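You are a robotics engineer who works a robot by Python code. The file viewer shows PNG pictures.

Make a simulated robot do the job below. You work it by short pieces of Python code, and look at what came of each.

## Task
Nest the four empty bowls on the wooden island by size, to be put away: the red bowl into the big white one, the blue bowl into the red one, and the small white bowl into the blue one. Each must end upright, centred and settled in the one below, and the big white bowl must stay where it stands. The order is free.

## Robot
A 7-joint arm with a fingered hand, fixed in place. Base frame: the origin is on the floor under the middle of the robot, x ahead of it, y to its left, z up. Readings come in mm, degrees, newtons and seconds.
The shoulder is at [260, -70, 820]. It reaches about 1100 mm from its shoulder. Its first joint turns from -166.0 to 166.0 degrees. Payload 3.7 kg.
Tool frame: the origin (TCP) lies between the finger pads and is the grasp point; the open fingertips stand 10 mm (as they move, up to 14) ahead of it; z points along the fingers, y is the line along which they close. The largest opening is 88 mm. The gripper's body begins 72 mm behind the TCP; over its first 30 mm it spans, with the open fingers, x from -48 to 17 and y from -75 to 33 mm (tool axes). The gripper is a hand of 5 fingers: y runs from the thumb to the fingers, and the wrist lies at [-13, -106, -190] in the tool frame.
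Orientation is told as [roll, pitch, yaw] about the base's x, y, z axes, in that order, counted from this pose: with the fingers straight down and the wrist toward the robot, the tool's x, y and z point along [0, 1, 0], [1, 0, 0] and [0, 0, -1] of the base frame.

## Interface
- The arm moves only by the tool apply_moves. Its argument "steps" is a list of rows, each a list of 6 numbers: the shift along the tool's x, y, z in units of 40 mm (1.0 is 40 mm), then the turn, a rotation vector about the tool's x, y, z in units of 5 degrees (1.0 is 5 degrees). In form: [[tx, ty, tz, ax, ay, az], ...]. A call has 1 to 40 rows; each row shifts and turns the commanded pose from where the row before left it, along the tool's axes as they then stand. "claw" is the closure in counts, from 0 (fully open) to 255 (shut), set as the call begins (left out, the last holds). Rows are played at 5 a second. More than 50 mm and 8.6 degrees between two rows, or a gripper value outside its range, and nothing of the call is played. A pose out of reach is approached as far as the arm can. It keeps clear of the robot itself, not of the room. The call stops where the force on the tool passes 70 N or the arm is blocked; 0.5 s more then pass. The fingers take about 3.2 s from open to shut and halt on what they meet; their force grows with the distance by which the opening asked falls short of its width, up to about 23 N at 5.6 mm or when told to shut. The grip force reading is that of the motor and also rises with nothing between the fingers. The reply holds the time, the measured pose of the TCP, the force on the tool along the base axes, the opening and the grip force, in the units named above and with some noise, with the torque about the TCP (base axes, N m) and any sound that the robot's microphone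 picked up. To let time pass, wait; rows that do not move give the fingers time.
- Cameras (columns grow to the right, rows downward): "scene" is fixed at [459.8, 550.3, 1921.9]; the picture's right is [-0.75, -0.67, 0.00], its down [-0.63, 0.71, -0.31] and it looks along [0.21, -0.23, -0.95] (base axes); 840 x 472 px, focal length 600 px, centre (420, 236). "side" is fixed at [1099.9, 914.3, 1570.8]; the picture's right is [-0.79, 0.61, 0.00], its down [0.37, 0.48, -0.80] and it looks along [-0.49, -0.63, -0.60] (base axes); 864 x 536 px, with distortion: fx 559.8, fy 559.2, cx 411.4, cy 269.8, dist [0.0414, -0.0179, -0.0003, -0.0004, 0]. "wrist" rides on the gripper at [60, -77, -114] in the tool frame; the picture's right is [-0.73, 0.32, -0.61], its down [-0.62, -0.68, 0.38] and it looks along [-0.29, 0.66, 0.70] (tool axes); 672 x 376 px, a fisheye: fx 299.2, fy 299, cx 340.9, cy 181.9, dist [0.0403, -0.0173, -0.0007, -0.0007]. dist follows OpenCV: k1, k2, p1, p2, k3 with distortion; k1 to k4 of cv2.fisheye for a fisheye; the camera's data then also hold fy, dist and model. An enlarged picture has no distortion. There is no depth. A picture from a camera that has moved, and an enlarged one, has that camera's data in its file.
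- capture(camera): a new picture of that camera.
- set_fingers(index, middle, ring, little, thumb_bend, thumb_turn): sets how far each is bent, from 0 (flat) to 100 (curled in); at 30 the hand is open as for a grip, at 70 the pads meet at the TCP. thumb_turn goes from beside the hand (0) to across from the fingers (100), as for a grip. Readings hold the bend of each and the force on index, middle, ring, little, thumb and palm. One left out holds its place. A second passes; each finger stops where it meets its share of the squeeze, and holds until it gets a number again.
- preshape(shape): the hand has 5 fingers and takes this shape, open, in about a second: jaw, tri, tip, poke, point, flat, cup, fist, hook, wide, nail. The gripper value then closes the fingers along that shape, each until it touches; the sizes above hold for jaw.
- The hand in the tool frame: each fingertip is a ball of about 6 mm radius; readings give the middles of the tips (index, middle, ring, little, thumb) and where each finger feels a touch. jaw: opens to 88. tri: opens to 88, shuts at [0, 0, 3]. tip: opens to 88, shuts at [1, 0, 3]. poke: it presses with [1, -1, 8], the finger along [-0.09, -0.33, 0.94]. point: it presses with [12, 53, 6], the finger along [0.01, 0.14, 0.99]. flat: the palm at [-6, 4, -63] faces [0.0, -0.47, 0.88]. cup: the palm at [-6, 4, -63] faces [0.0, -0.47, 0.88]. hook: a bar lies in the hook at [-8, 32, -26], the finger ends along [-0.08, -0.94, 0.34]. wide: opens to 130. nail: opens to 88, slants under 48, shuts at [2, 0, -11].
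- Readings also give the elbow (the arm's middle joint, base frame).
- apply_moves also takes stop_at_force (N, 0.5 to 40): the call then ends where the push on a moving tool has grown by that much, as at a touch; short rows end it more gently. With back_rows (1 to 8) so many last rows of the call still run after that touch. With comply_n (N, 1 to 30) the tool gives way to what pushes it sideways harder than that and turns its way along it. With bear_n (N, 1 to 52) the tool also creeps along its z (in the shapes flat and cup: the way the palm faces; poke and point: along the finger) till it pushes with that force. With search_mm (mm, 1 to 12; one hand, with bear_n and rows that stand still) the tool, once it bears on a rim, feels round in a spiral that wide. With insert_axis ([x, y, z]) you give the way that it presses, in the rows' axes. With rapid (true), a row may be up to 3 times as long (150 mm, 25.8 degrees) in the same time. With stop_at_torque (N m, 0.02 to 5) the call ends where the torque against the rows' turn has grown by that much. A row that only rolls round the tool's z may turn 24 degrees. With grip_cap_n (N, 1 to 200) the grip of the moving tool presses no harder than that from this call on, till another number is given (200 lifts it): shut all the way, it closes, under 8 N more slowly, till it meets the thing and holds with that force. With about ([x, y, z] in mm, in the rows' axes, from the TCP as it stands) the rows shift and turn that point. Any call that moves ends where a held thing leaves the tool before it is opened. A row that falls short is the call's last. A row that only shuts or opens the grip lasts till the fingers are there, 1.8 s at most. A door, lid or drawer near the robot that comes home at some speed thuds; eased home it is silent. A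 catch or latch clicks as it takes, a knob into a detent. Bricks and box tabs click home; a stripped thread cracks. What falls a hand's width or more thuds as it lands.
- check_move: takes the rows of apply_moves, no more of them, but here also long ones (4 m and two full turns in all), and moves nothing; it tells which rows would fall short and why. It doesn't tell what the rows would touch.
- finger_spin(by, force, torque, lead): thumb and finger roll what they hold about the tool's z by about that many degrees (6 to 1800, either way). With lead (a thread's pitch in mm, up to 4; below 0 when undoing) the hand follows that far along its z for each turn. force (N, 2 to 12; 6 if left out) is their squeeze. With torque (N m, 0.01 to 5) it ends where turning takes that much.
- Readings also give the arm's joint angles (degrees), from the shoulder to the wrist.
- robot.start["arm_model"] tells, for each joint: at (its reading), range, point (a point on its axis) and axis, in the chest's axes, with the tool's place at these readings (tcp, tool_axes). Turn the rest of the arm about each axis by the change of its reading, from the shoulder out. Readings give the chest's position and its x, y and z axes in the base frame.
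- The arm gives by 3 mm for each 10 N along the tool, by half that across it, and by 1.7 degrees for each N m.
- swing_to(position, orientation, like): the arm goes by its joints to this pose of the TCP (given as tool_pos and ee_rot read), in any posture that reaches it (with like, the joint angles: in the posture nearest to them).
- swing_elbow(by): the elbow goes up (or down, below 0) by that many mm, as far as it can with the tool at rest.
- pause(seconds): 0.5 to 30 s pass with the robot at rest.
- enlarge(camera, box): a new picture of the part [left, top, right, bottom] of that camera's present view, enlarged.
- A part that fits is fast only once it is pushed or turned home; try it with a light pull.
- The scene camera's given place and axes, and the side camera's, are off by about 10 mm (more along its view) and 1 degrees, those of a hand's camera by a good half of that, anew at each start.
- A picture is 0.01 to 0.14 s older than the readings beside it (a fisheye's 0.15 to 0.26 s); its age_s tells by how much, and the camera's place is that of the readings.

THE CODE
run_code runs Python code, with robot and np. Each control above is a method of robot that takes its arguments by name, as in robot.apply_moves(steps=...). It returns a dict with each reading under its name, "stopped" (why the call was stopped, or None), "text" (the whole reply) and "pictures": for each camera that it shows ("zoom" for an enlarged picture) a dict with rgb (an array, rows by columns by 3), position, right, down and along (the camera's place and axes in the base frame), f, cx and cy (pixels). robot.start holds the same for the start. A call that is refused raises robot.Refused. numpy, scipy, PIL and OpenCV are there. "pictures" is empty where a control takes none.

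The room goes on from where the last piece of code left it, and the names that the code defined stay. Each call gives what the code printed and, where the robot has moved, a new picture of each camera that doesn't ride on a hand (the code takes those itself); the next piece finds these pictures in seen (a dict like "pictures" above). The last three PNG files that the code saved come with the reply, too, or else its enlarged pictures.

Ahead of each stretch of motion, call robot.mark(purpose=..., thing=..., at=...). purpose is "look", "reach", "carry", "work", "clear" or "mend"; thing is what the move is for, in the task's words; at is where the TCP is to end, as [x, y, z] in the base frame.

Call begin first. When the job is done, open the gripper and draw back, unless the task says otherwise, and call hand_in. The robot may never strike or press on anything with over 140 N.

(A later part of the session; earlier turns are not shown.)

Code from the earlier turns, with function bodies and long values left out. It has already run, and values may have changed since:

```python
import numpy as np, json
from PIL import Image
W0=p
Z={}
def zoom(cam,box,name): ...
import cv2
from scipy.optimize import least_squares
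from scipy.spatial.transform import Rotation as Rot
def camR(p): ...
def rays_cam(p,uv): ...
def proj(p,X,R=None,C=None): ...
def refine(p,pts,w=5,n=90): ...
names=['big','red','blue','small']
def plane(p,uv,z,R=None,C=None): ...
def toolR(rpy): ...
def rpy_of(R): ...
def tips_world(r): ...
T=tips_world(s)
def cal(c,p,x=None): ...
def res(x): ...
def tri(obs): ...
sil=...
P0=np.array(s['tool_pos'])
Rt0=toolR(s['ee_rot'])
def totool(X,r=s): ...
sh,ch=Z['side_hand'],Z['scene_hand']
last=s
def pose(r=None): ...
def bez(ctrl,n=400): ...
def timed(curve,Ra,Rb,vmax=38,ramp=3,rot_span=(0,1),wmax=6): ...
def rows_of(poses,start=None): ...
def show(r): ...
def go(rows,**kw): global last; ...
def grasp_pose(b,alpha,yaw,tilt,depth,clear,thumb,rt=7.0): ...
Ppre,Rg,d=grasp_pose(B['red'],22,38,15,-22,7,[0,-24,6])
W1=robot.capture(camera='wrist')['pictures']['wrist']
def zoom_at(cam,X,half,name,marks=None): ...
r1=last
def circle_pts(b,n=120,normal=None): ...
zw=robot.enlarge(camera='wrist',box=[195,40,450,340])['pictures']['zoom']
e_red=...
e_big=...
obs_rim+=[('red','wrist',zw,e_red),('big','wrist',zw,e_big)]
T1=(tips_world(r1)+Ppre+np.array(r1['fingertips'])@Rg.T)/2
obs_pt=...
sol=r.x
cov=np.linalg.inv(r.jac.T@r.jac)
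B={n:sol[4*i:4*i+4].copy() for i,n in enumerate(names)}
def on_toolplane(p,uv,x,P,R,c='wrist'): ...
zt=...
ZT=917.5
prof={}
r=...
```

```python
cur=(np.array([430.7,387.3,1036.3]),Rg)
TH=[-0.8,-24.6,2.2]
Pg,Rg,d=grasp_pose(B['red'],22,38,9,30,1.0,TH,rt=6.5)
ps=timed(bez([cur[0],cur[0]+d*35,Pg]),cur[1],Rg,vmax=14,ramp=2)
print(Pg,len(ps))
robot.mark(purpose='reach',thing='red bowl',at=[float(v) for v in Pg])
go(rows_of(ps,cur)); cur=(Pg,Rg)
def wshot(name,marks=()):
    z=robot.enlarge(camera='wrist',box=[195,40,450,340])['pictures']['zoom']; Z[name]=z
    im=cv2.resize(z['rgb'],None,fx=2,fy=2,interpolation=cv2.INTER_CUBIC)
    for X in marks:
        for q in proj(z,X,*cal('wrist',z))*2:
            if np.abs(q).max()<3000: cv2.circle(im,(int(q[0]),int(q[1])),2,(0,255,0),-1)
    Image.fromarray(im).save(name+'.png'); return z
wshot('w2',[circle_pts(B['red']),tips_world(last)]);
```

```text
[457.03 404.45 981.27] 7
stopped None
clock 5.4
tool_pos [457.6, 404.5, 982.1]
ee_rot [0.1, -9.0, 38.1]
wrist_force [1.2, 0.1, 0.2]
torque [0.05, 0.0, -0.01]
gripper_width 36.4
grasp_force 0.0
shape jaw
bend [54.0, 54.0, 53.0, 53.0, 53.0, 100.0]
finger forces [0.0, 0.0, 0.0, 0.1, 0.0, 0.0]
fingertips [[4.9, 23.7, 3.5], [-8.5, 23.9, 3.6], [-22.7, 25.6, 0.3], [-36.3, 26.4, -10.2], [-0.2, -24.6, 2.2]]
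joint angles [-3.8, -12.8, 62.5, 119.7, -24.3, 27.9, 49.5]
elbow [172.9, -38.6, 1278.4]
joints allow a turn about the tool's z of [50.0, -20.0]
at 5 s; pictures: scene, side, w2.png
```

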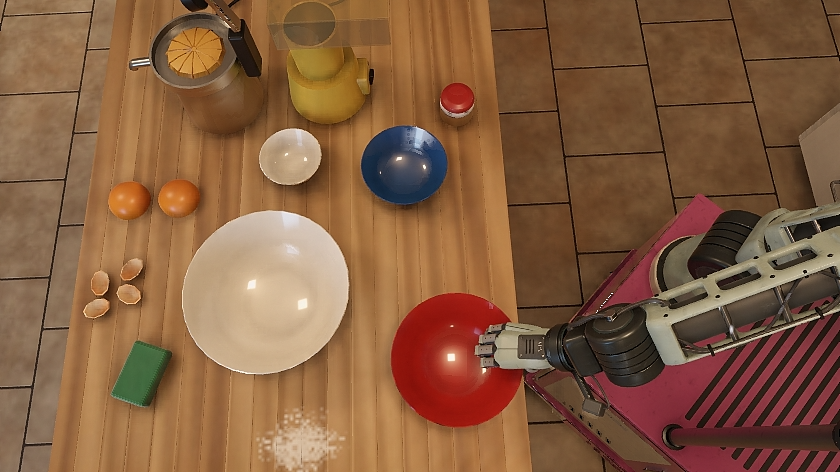

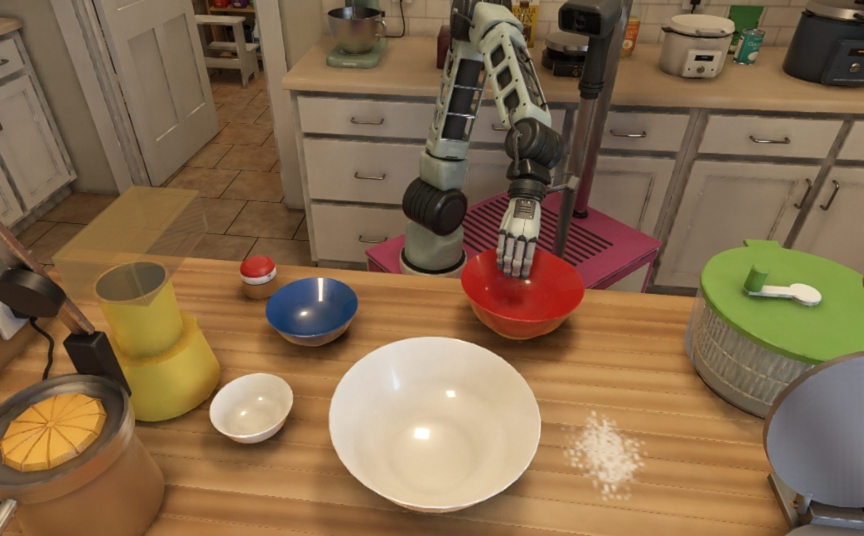

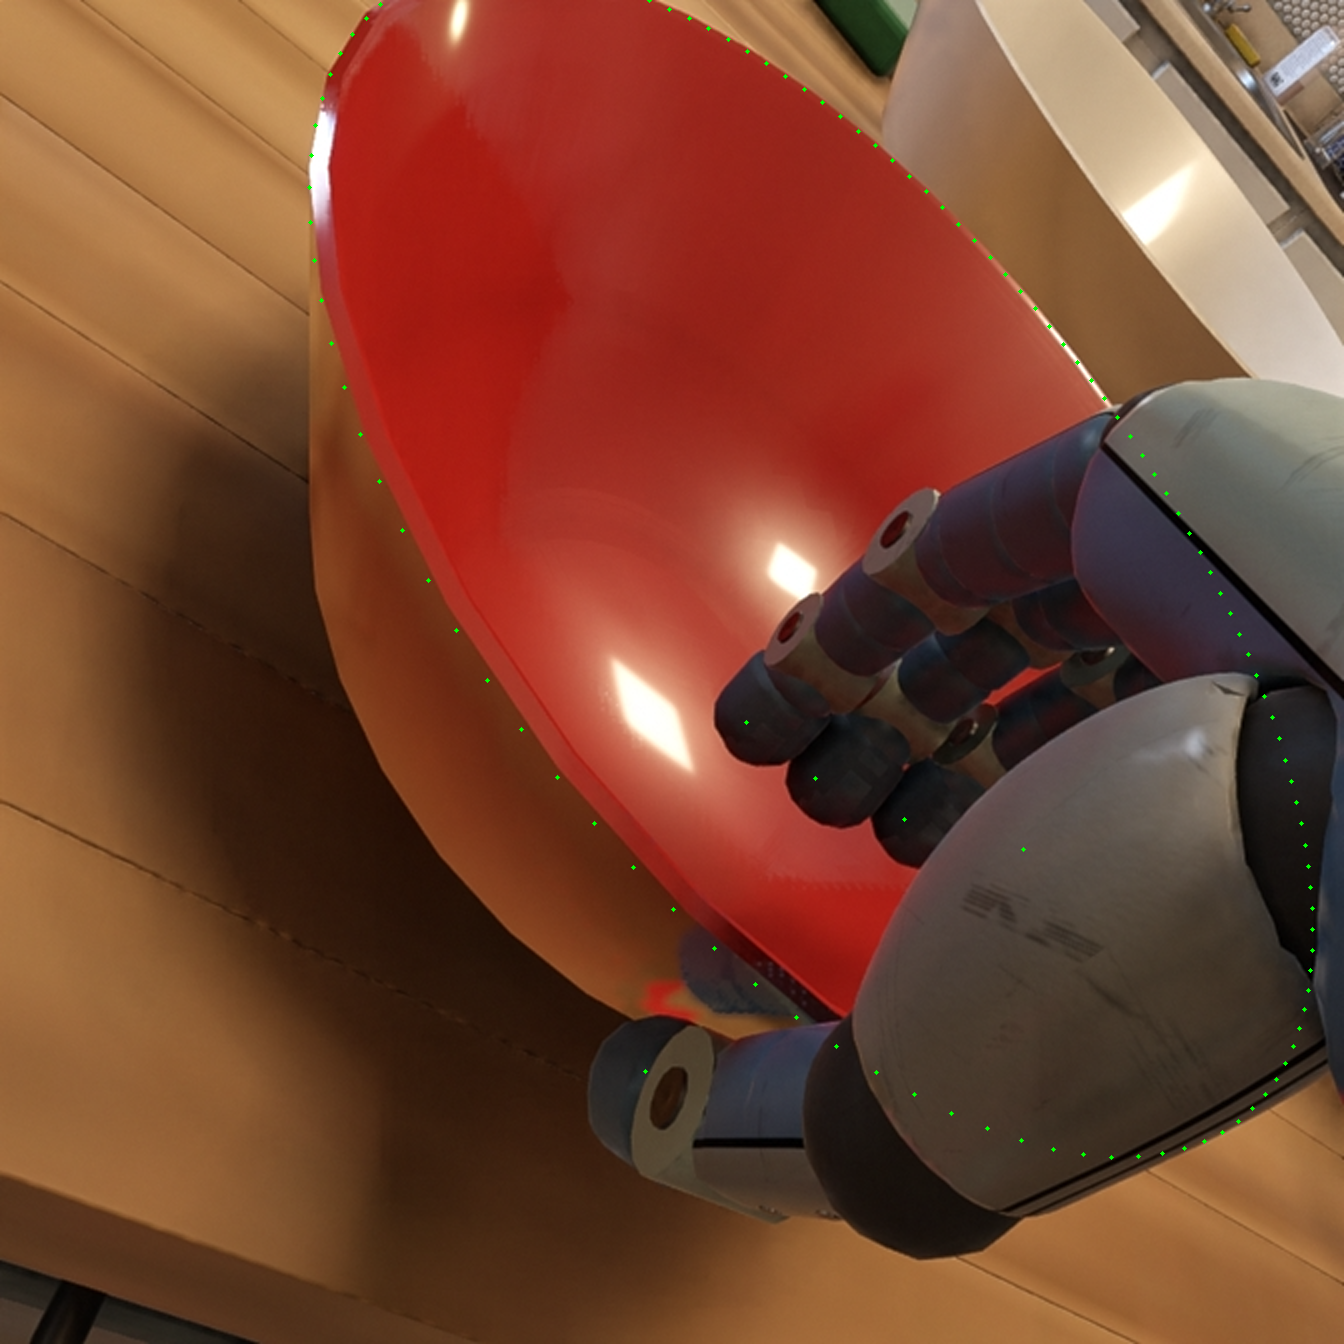

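```python
robot.mark(purpose='reach',thing='red bowl',at=[float(v) for v in Pg])
last=robot.set_fingers(index=86,middle=86,thumb_bend=58); print(last['text'])
wshot('w3',[circle_pts(B['red']),tips_world(last)]);
zoom_at('side',B['red'][:3],65,'s3',circle_pts(B['red'],60));
```

```text
clock: 6.6
tool_pos: [457.8, 404.5, 982.2]
ee_rot: [0.1, -9.1, 38.1]
wrist_force: [1.5, 0.7, -0.8]
mean force: [-0.05, -0.25, -0.05]
torque: [-0.02, 0.01, -0.03]
gripper_width: 3.4
grasp_force: 1.2
shape: fingers
bend: [79.0, 81.0, 53.0, 53.0, 56.0, 100.0]
finger forces: [1.5, 0.0, 0.0, 0.1, 0.2, 0.0]
fingertips: [[3.6, -9.5, -10.3], [-8.3, -10.1, -16.8], [-22.7, 25.6, 0.3], [-36.3, 26.4, -10.2], [0.3, -21.6, 2.5]]
touch: [[7.4, -12.6, -4.8], -, -, -, -]
joint angles: [-3.8, -12.8, 62.5, 119.7, -24.3, 27.9, 49.5]
elbow: [172.9, -38.6, 1278.4]
chest position: [261.1, -0.3, 819.9]
chest axes: [[1.0, 0.0, -0.0007], [0.0, 1.0, -0.0002], [0.0007, 0.0002, 1.0]]
at 7 s; pictures: scene, side, w3.png, s3.png
```

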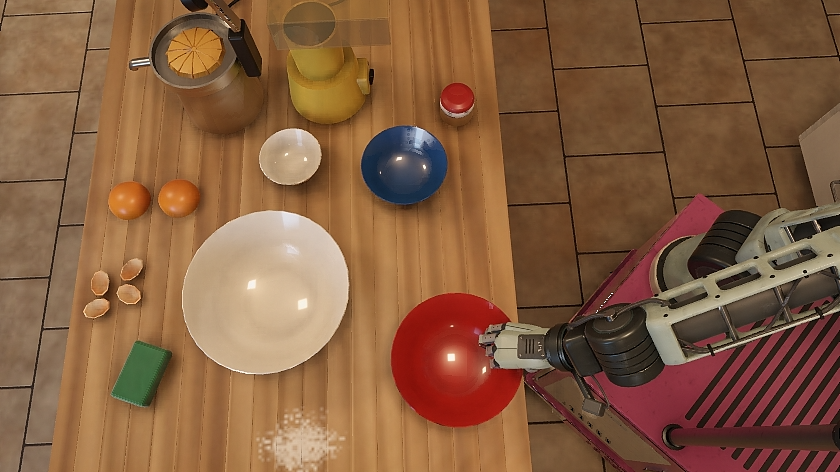

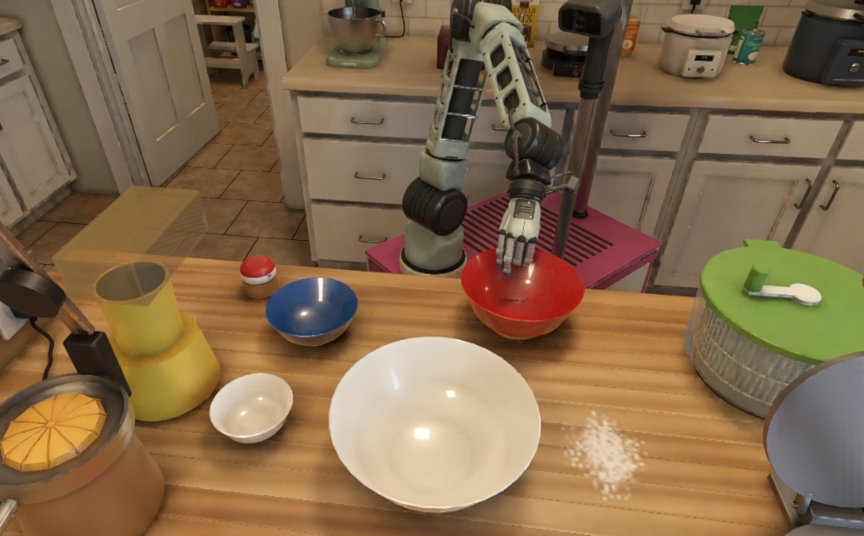

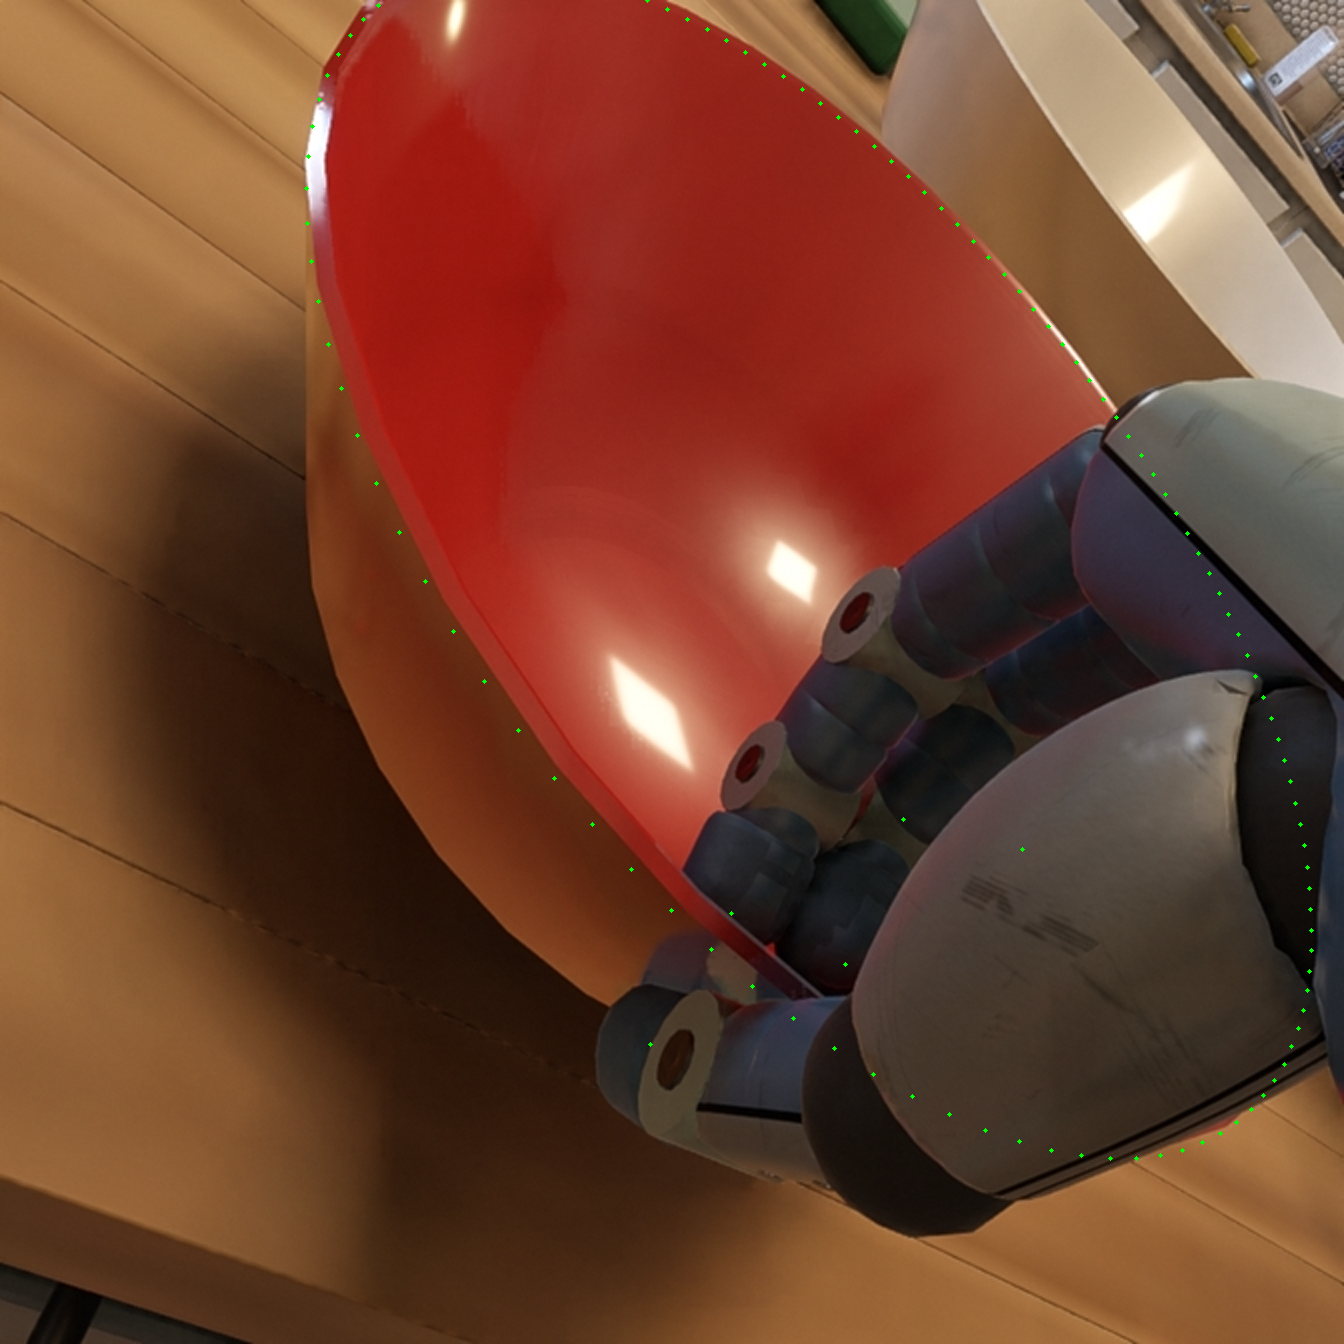

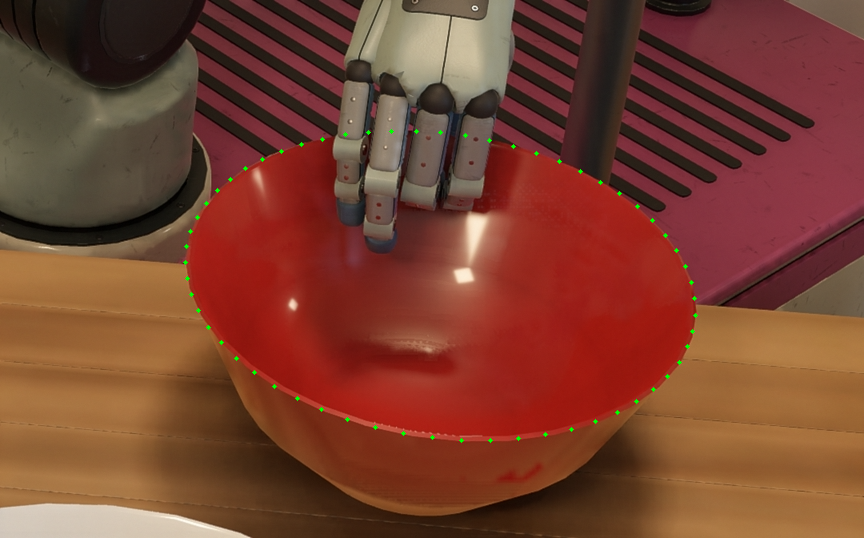

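```python
last=robot.pause(seconds=0.5); show(last)
```

```text
stopped None
clock 7.1
tool_pos [458.0, 404.7, 982.3]
ee_rot [0.1, -9.1, 38.1]
wrist_force [2.2, 1.3, -0.6]
mean force [1.59, 1.58, 0.19]
torque [-0.01, -0.02, -0.01]
gripper_width 5.6
grasp_force 3.1
shape fingers
bend [81.0, 86.0, 53.0, 53.0, 55.0, 100.0]
finger forces [4.0, 0.0, 0.1, 0.1, 1.9, 0.0]
fingertips [[4.1, -11.2, -14.1], [-7.7, -12.1, -25.1], [-22.7, 25.6, 0.3], [-36.3, 26.4, -10.2], [-0.4, -22.9, 3.4]]
touch [[5.6, -15.6, -9.4], None, None, None, [-0.2, -16.0, 1.0]]
joint angles [-3.8, -12.8, 62.5, 119.7, -24.4, 27.9, 49.6]
elbow [171.2, -35.7, 1282.9]
at 7 s; pictures: scene, side
```

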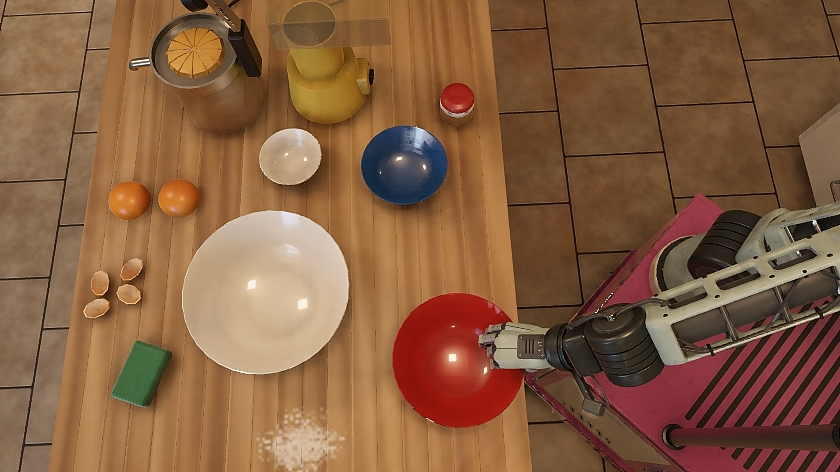

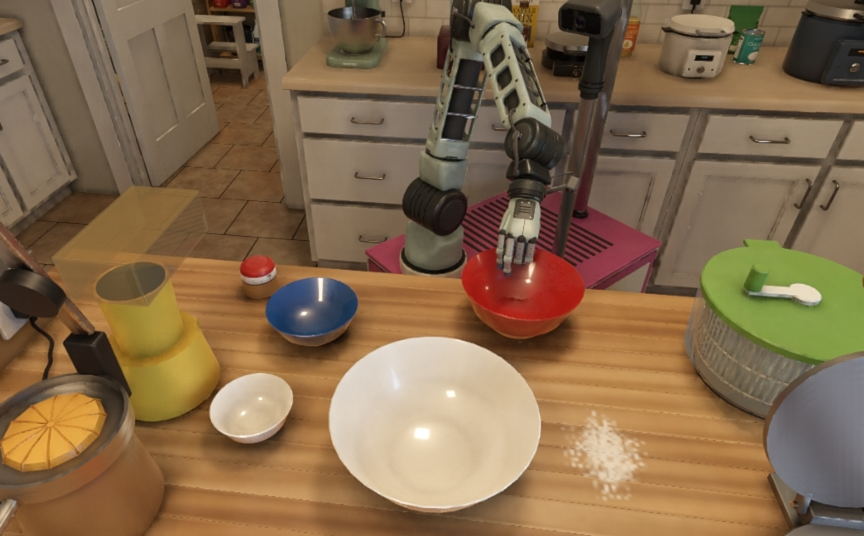

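```python
last=robot.pause(seconds=0.5); show(last)
wshot('w4',[circle_pts(B['red']),tips_world(last)]);
```

```text
stopped None
clock 7.6
tool_pos [457.7, 404.4, 982.5]
ee_rot [0.1, -9.2, 38.1]
wrist_force [0.6, 0.0, 1.0]
mean force [1.3, 0.94, 1.27]
torque [0.04, -0.01, -0.02]
gripper_width 7.1
grasp_force 5.0
shape fingers
bend [81.0, 86.0, 53.0, 53.0, 60.0, 100.0]
finger forces [5.8, 0.0, 0.0, 0.1, 4.6, 0.1]
fingertips [[4.1, -11.2, -14.1], [-7.8, -12.0, -25.3], [-22.7, 25.6, 0.3], [-36.3, 26.4, -10.2], [0.1, -22.8, 3.4]]
touch [[6.3, -15.9, -9.1], None, None, None, [0.2, -22.9, -26.1]]
joint angles [-3.8, -12.9, 62.5, 119.7, -24.3, 27.9, 49.6]
elbow [171.8, -38.5, 1277.6]
at 8 s; pictures: scene, side, w4.png
```

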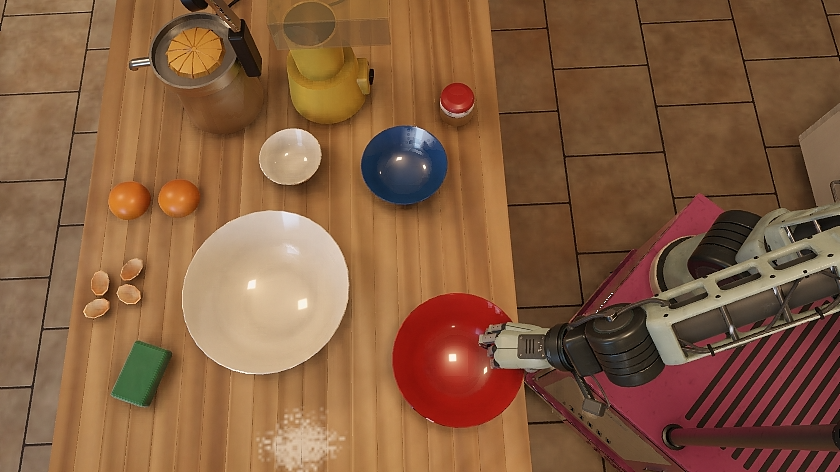

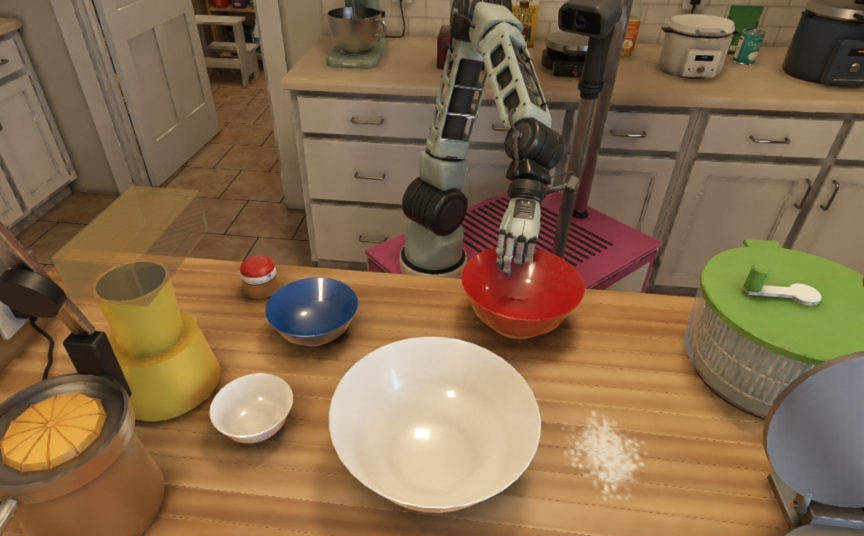

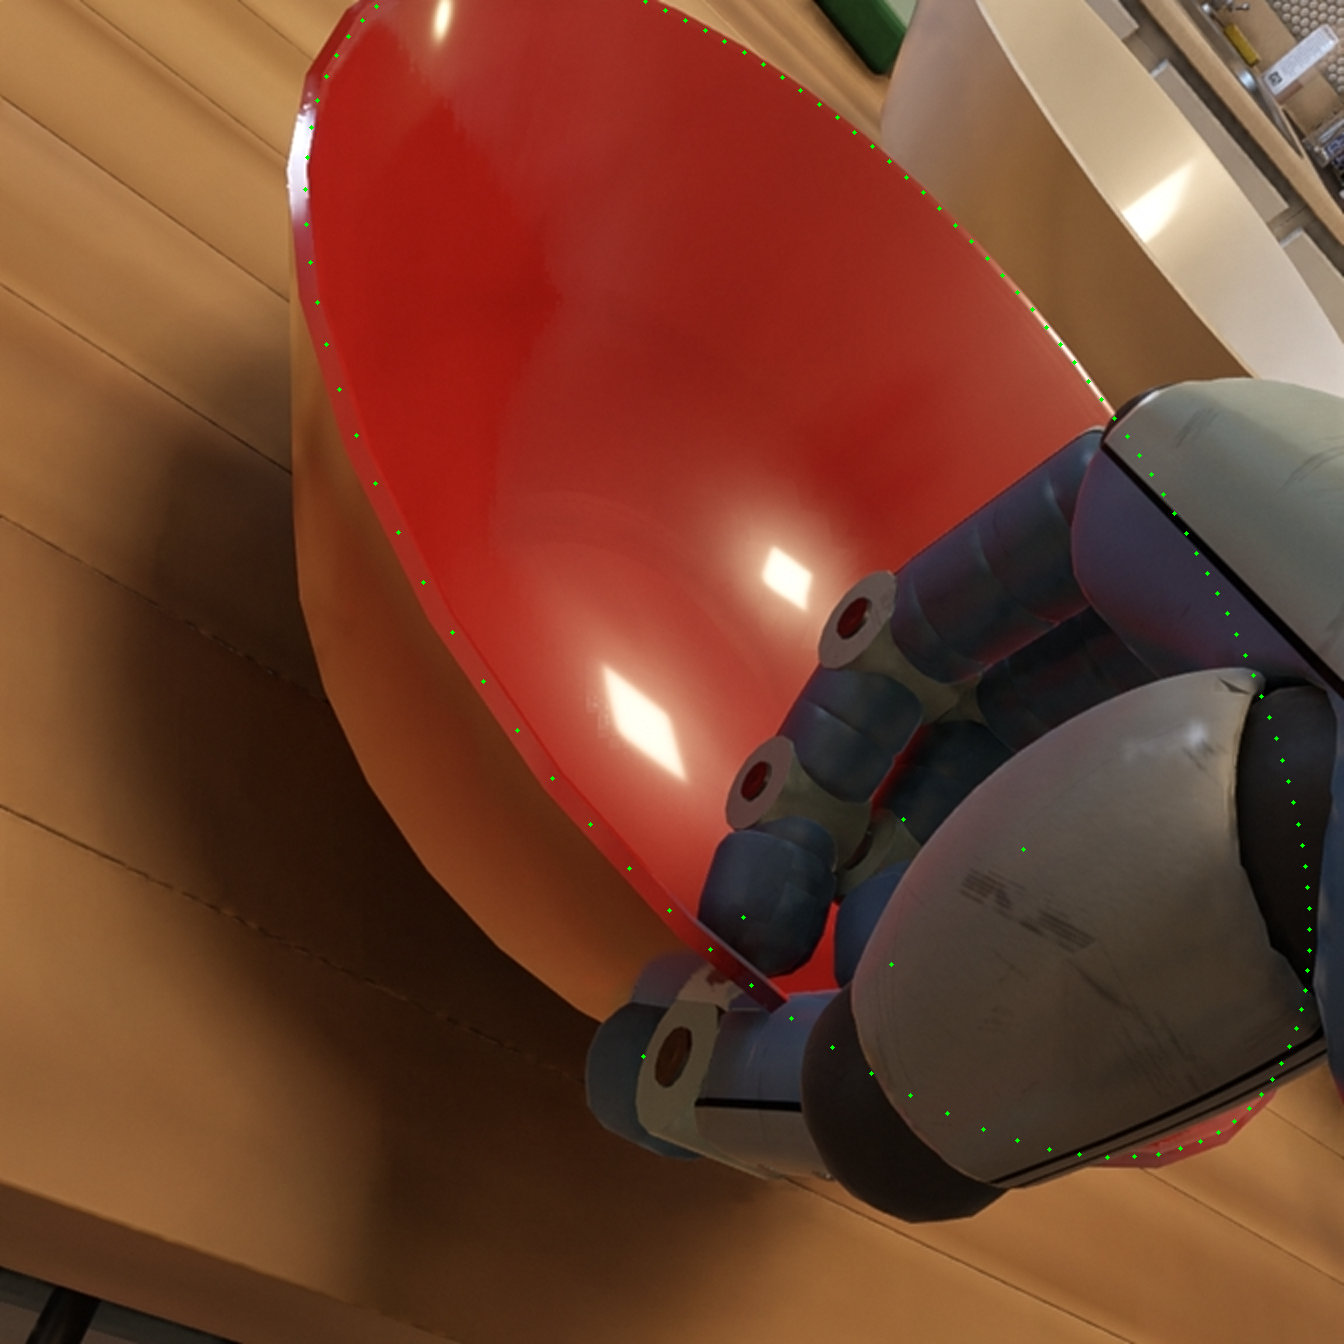

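```python
last=robot.set_fingers(thumb_bend=74); show(last)
last=robot.pause(seconds=0.8); show(last)
wshot('w5',[circle_pts(B['red']),tips_world(last)]);
```

```text
stopped None
clock 8.5
tool_pos [457.7, 404.4, 983.8]
ee_rot [0.0, -9.3, 38.0]
wrist_force [-1.9, -1.9, 2.8]
mean force [-0.57, -1.59, 1.64]
torque [0.15, -0.13, -0.02]
gripper_width 5.8
grasp_force 14.6
shape fingers
bend [80.0, 86.0, 53.0, 53.0, 67.0, 100.0]
finger forces [13.6, 0.0, 0.0, 0.1, 15.1, 0.0]
fingertips [[4.1, -8.6, -13.0], [-7.9, -11.7, -26.5], [-22.7, 25.6, 0.3], [-36.3, 26.4, -10.2], [0.4, -20.1, 4.2]]
touch [[7.4, -14.4, -8.0], None, None, None, [1.2, -21.1, -23.8]]
joint angles [-3.9, -13.1, 62.3, 119.9, -24.2, 27.6, 49.6]
elbow [171.2, -37.3, 1278.7]
stopped None
clock 9.3
tool_pos [457.8, 404.4, 983.8]
ee_rot [0.0, -9.3, 38.0]
wrist_force [-1.1, -1.9, 2.0]
mean force [-1.25, -2.59, 2.03]
torque [0.14, -0.1, -0.06]
gripper_width 5.8
grasp_force 14.3
shape fingers
bend [80.0, 86.0, 53.0, 53.0, 67.0, 100.0]
finger forces [13.5, 0.0, 0.0, 0.0, 15.0, 0.1]
fingertips [[4.1, -8.6, -13.0], [-7.9, -11.7, -26.5], [-22.7, 25.6, 0.3], [-36.3, 26.4, -10.2], [0.4, -20.1, 4.2]]
touch [[7.0, -14.0, -8.9], None, None, None, [0.6, -21.1, -23.6]]
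joint angles [-3.9, -13.1, 62.3, 119.9, -24.3, 27.6, 49.6]
elbow [171.2, -37.3, 1278.7]
at 9 s; pictures: scene, side, w5.png
```

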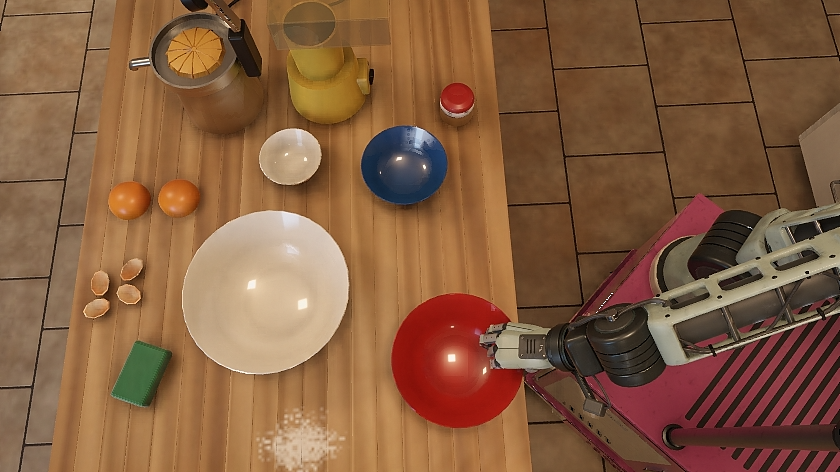

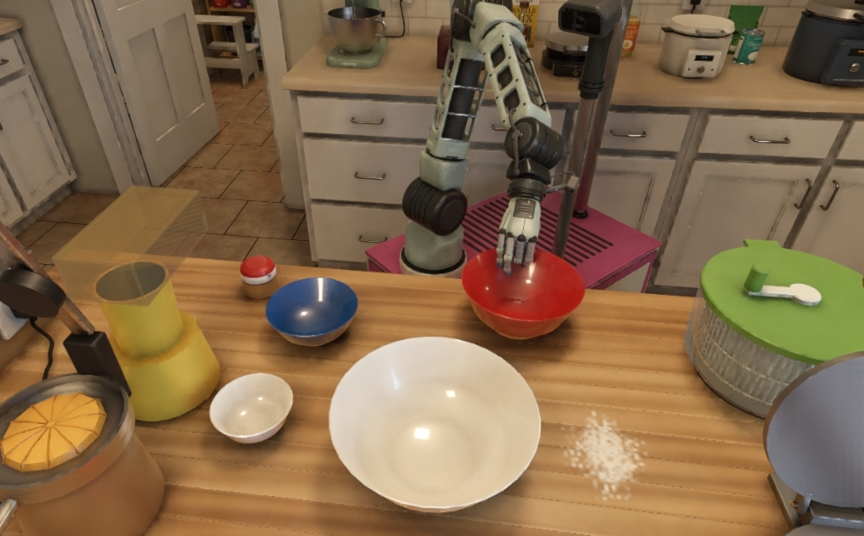

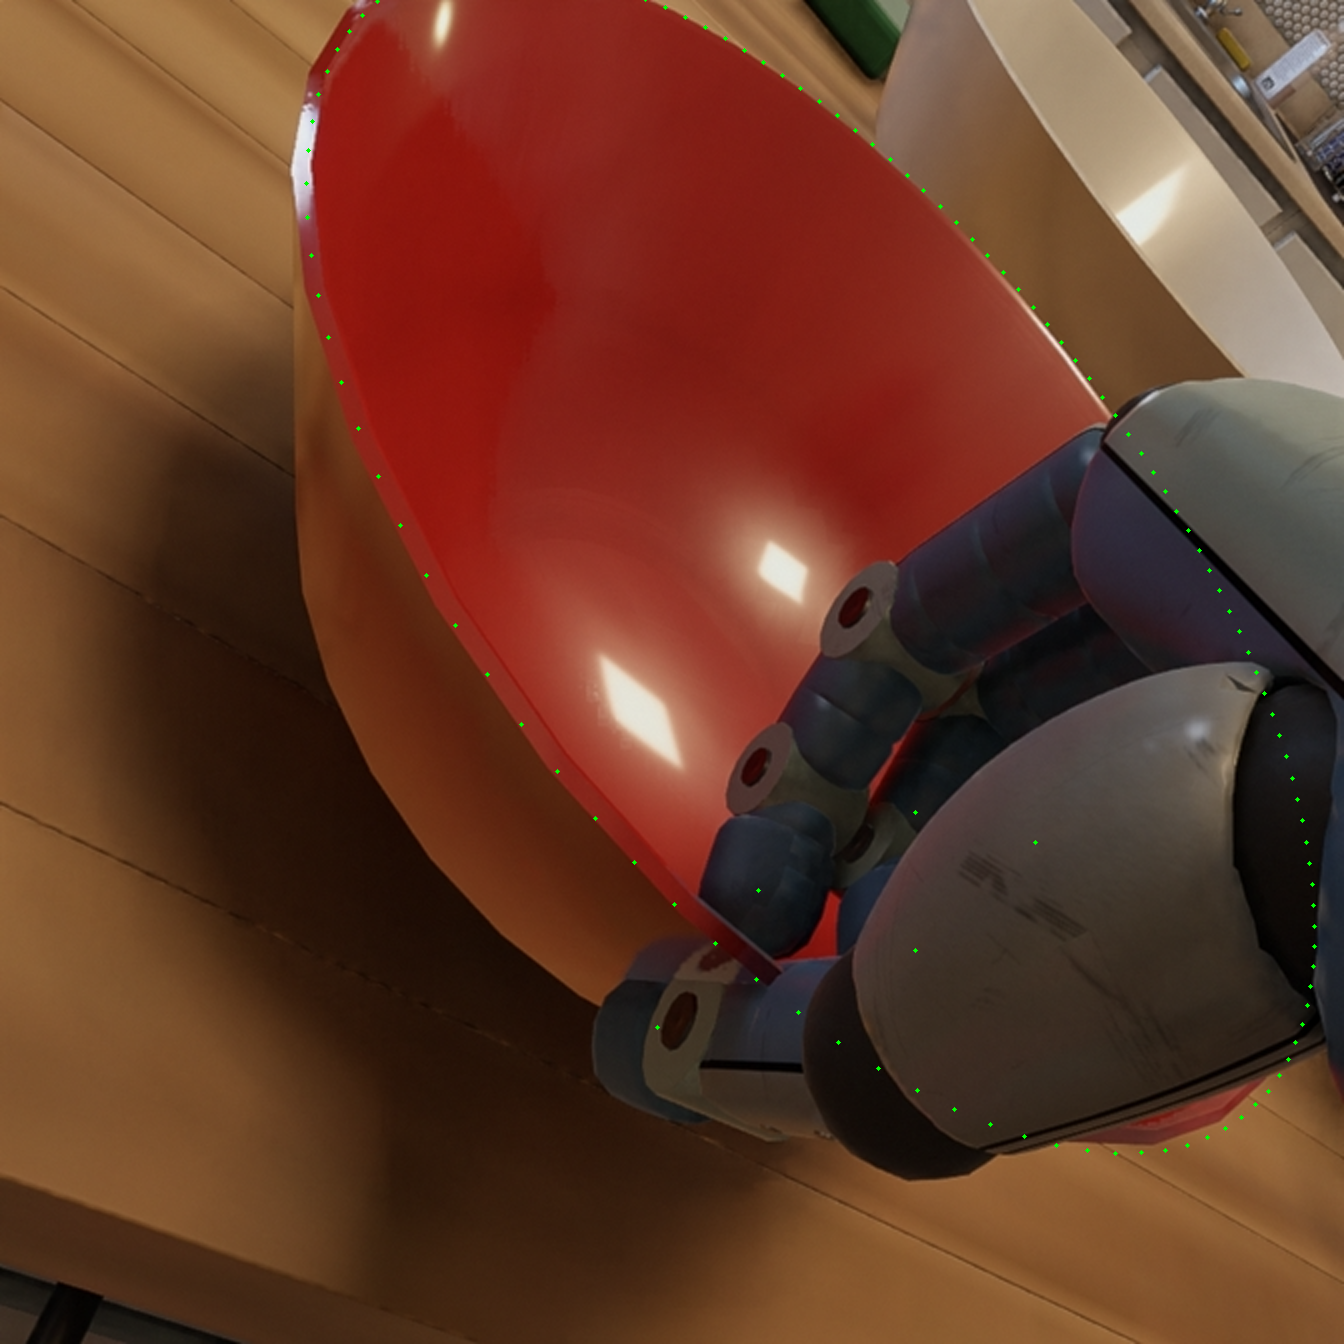

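```python
last=robot.set_fingers(middle=82,thumb_bend=79); show(last)
```

```text
stopped None
clock 10.2
tool_pos [458.0, 404.4, 983.7]
ee_rot [0.1, -9.3, 37.9]
wrist_force [-1.0, -2.4, 2.4]
mean force [-1.11, -2.47, 1.66]
torque [0.12, -0.05, -0.08]
gripper_width 4.9
grasp_force 21.3
shape fingers
bend [80.0, 81.0, 53.0, 53.0, 67.0, 100.0]
finger forces [18.7, 2.0, 0.0, 0.0, 22.0, 0.1]
fingertips [[4.4, -8.0, -13.4], [-8.1, -8.8, -16.1], [-22.7, 25.6, 0.3], [-36.3, 26.4, -10.2], [0.5, -16.9, 4.2]]
touch [[7.7, -12.2, -7.6], [-4.3, -14.8, -13.2], None, None, [0.6, -19.1, -21.6]]
joint angles [-4.0, -13.1, 62.3, 119.9, -24.2, 27.7, 49.6]
elbow [171.2, -37.3, 1278.7]
at 10 s; pictures: scene, side
```

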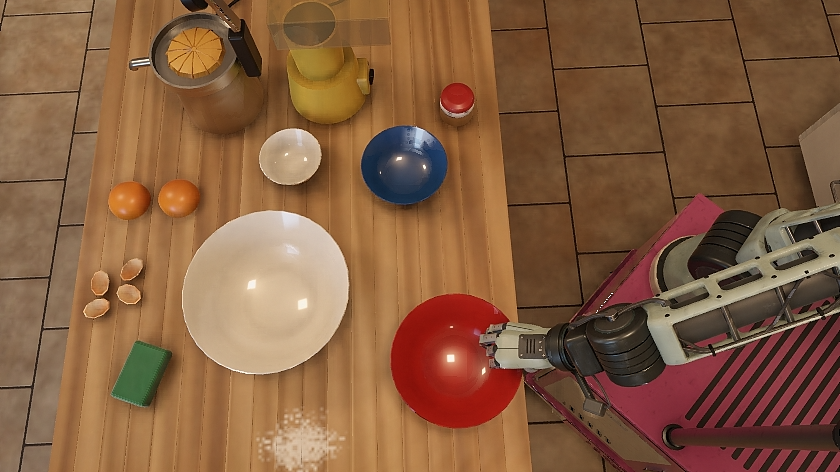

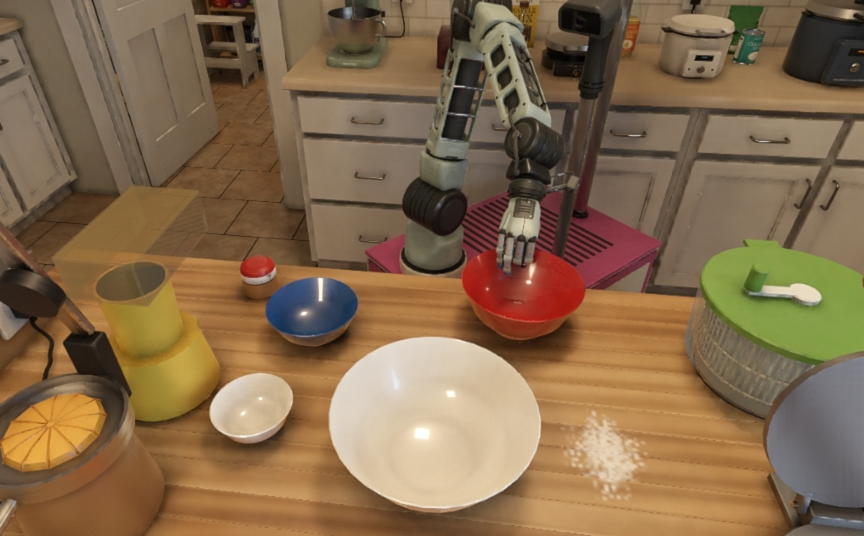

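```python
Pl=Pg+[0,0,45]
robot.mark(purpose='carry',thing='red bowl',at=[float(v) for v in Pl])
ps=timed(bez([Pg,Pl]),Rg,Rg,vmax=13,ramp=2)
go(rows_of(ps,cur)); cur=(Pl,Rg)
bl=B['red']+[0,0,45,0]
wshot('w6',[circle_pts(bl),tips_world(last)])
zoom_at('side',bl[:3]-[0,0,20],70,'s6',circle_pts(bl,60)); zoom_at('scene',bl[:3],85,'c6',circle_pts(bl,60));
```

```text
stopped None
clock 11.7
tool_pos [457.1, 405.0, 1024.9]
ee_rot [0.0, -8.7, 38.1]
wrist_force [-0.4, 0.0, -3.9]
torque [-0.18, 0.19, 0.01]
gripper_width 5.3
grasp_force 18.6
shape fingers
bend [80.0, 82.0, 53.0, 53.0, 70.0, 100.0]
finger forces [8.8, 9.3, 0.0, 0.0, 18.9, 0.0]
fingertips [[4.2, -9.3, -12.4], [-8.2, -7.8, -18.4], [-22.7, 25.6, 0.3], [-36.3, 26.4, -10.2], [2.9, -19.7, 5.0]]
touch [[6.2, -11.9, -8.1], [-5.3, -13.9, -14.7], None, None, [2.4, -16.4, 4.9]]
joint angles [-9.5, -13.2, 56.1, 114.7, -19.4, 33.8, 43.2]
elbow [171.2, -49.4, 1280.7]
joints allow a turn about the tool's z of [40.0, -210.0]
at 12 s; pictures: scene, side, w6.png, s6.png, c6.png
```

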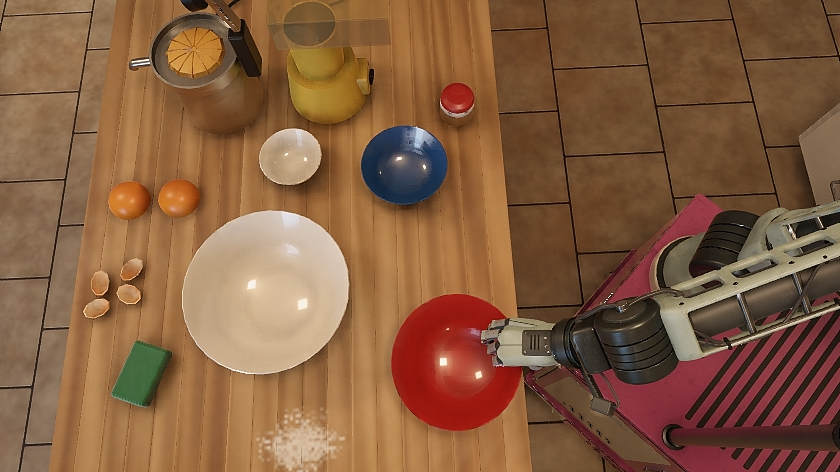

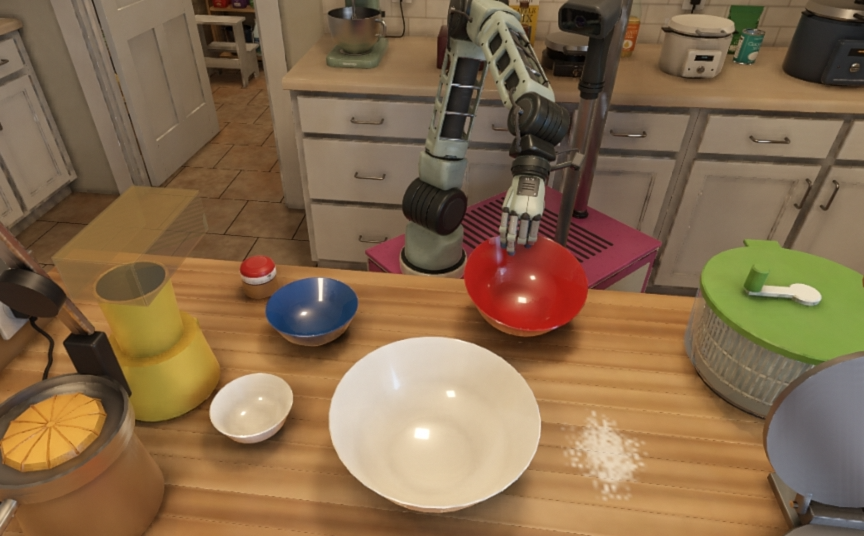

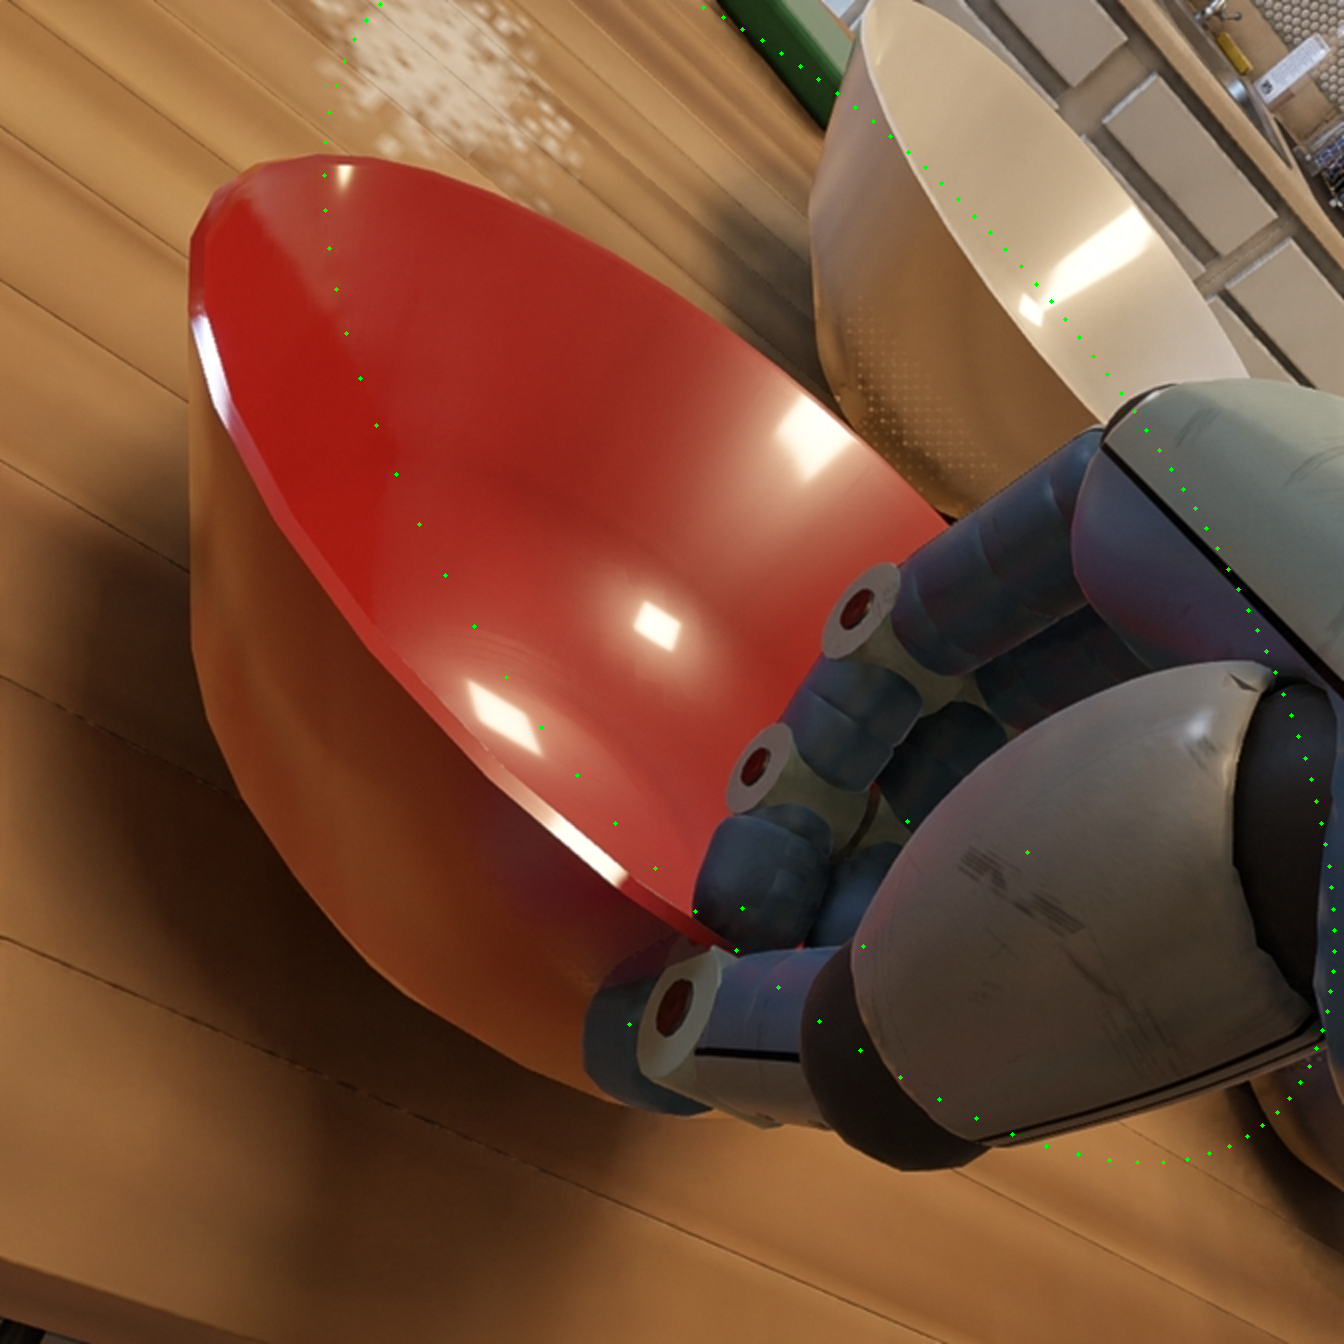

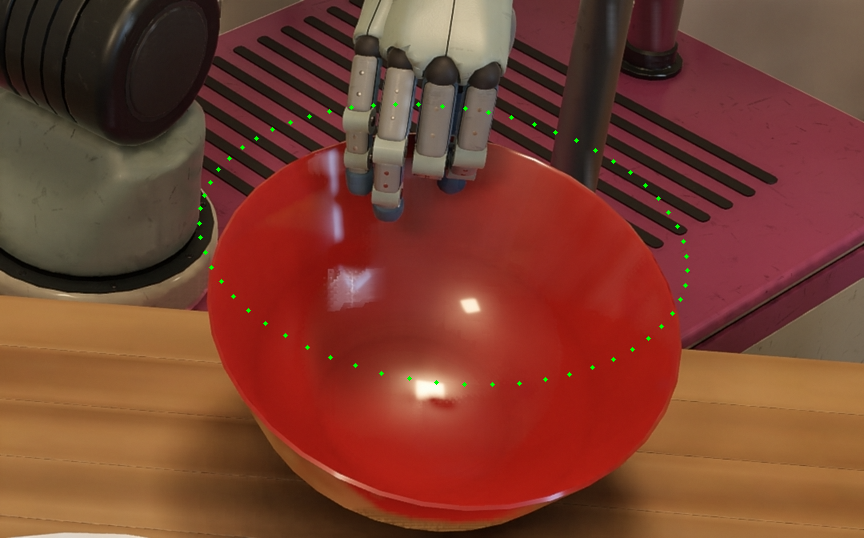

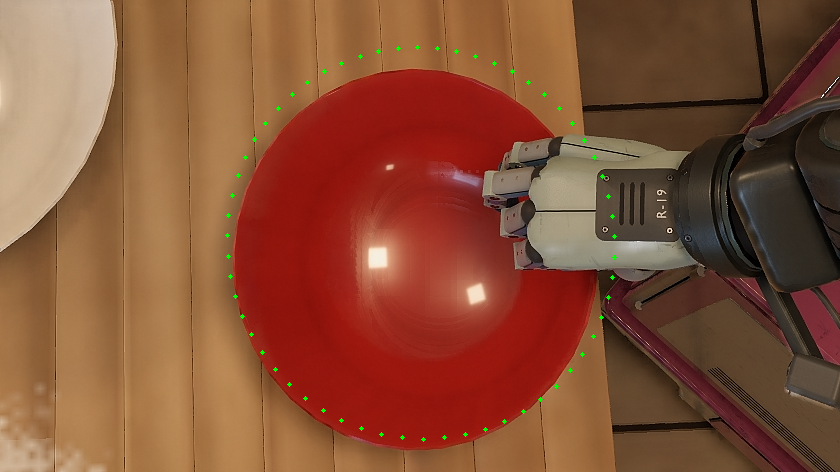

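```python
def fit_bowl(obs,x0,Rr):
    def f(x):
        n=np.array([x[3],x[4],1.]); n/=np.linalg.norm(n); out=[]
        for c,p,e in obs:
            R,C=cal(c,p); d=rays_cam(p,np.array(e)+.5)@R.T
            X=C+d*(((x[:3]-C)@n)/(d@n))[:,None]
            out.append((np.linalg.norm(X-x[:3],axis=1)-Rr)/np.sqrt(len(e))/({'wrist':1.5}.get(c,1)))
        return np.concatenate(out)
    r=least_squares(f,x0); n=np.r_[r.x[3:],1]; n/=np.linalg.norm(n)
    print('centre',r.x[:3],'normal',n.round(3),'tilt',np.degrees(np.arccos(n[2])).round(1),'az',np.degrees(np.arctan2(n[1],n[0])).round(0),'cost',round(r.cost,2))
    return r.x[:3],n
o6=[('side',Z['s6'],[(209,285),(222,232),(255,190),(310,157),(345,144),(500,147),(560,170),(620,215),(660,265),(681,335),(668,405),(630,458),(560,496),(480,508),(400,500),(330,473),(265,425),(222,360)]),
    ('scene',Z['c6'],[(234,260),(248,185),(290,120),(350,81),(415,69),(480,82),(540,121),(590,310),(555,385),(490,435),(415,450),(340,433),(280,388),(245,325)]),
    ('wrist',Z['w6'],np.array([(190,240),(215,190),(260,165),(330,155),(420,168),(520,205),(620,260),(720,325),(820,400),(920,495),(190,320),(225,425),(275,520),(370,650),(490,780),(615,888),(700,935)])/2-.5)]
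c6,n6=fit_bowl(o6,[510,450,1020,.2,.15],B['red'][3]); fit_bowl(o6[:2],[510,450,1020,.2,.15],B['red'][3])
def bowl_pts(nm,c,n):
    H=B[nm][2]-ZT; r0,r1,h1=prof[nm]
    return circle_pts(np.r_[c-n*H,r0],normal=n),circle_pts(np.r_[c-n*(H-h1),r1],normal=n),circle_pts(np.r_[c,B[nm][3]],360,normal=n)
bt,kn,rm=bowl_pts('red',c6,n6); print('lowest',bt[:,2].min()-ZT)
rt_=totool(rm,last); m=(np.abs(rt_[:,0])<12)&(rt_[:,1]<20); print(rt_[m][::2]); print('centre in tool',totool(c6,last),n6@toolR(last['ee_rot']))
```

```text
centre [ 513.06  454.88 1015.12] normal [0.15 0.21 0.97] tilt 14.7 az 54.0 cost 0.67
centre [ 512.76  454.37 1014.26] normal [0.15 0.21 0.97] tilt 14.9 az 53.0 cost 0.28
lowest 0.3279288222370269
[[ 11.09 -18.99 -17.16]
 [  7.64 -19.05 -17.45]
 [  4.18 -18.99 -17.69]
 [  0.72 -18.82 -17.88]
 [ -2.73 -18.54 -18.02]
 [ -6.17 -18.16 -18.12]
 [ -9.6  -17.66 -18.17]]
centre in tool [ 4.73 72.48 20.98] [ 0.07  0.39 -0.92]
at 12 s; pictures: none, as the robot has not moved
```

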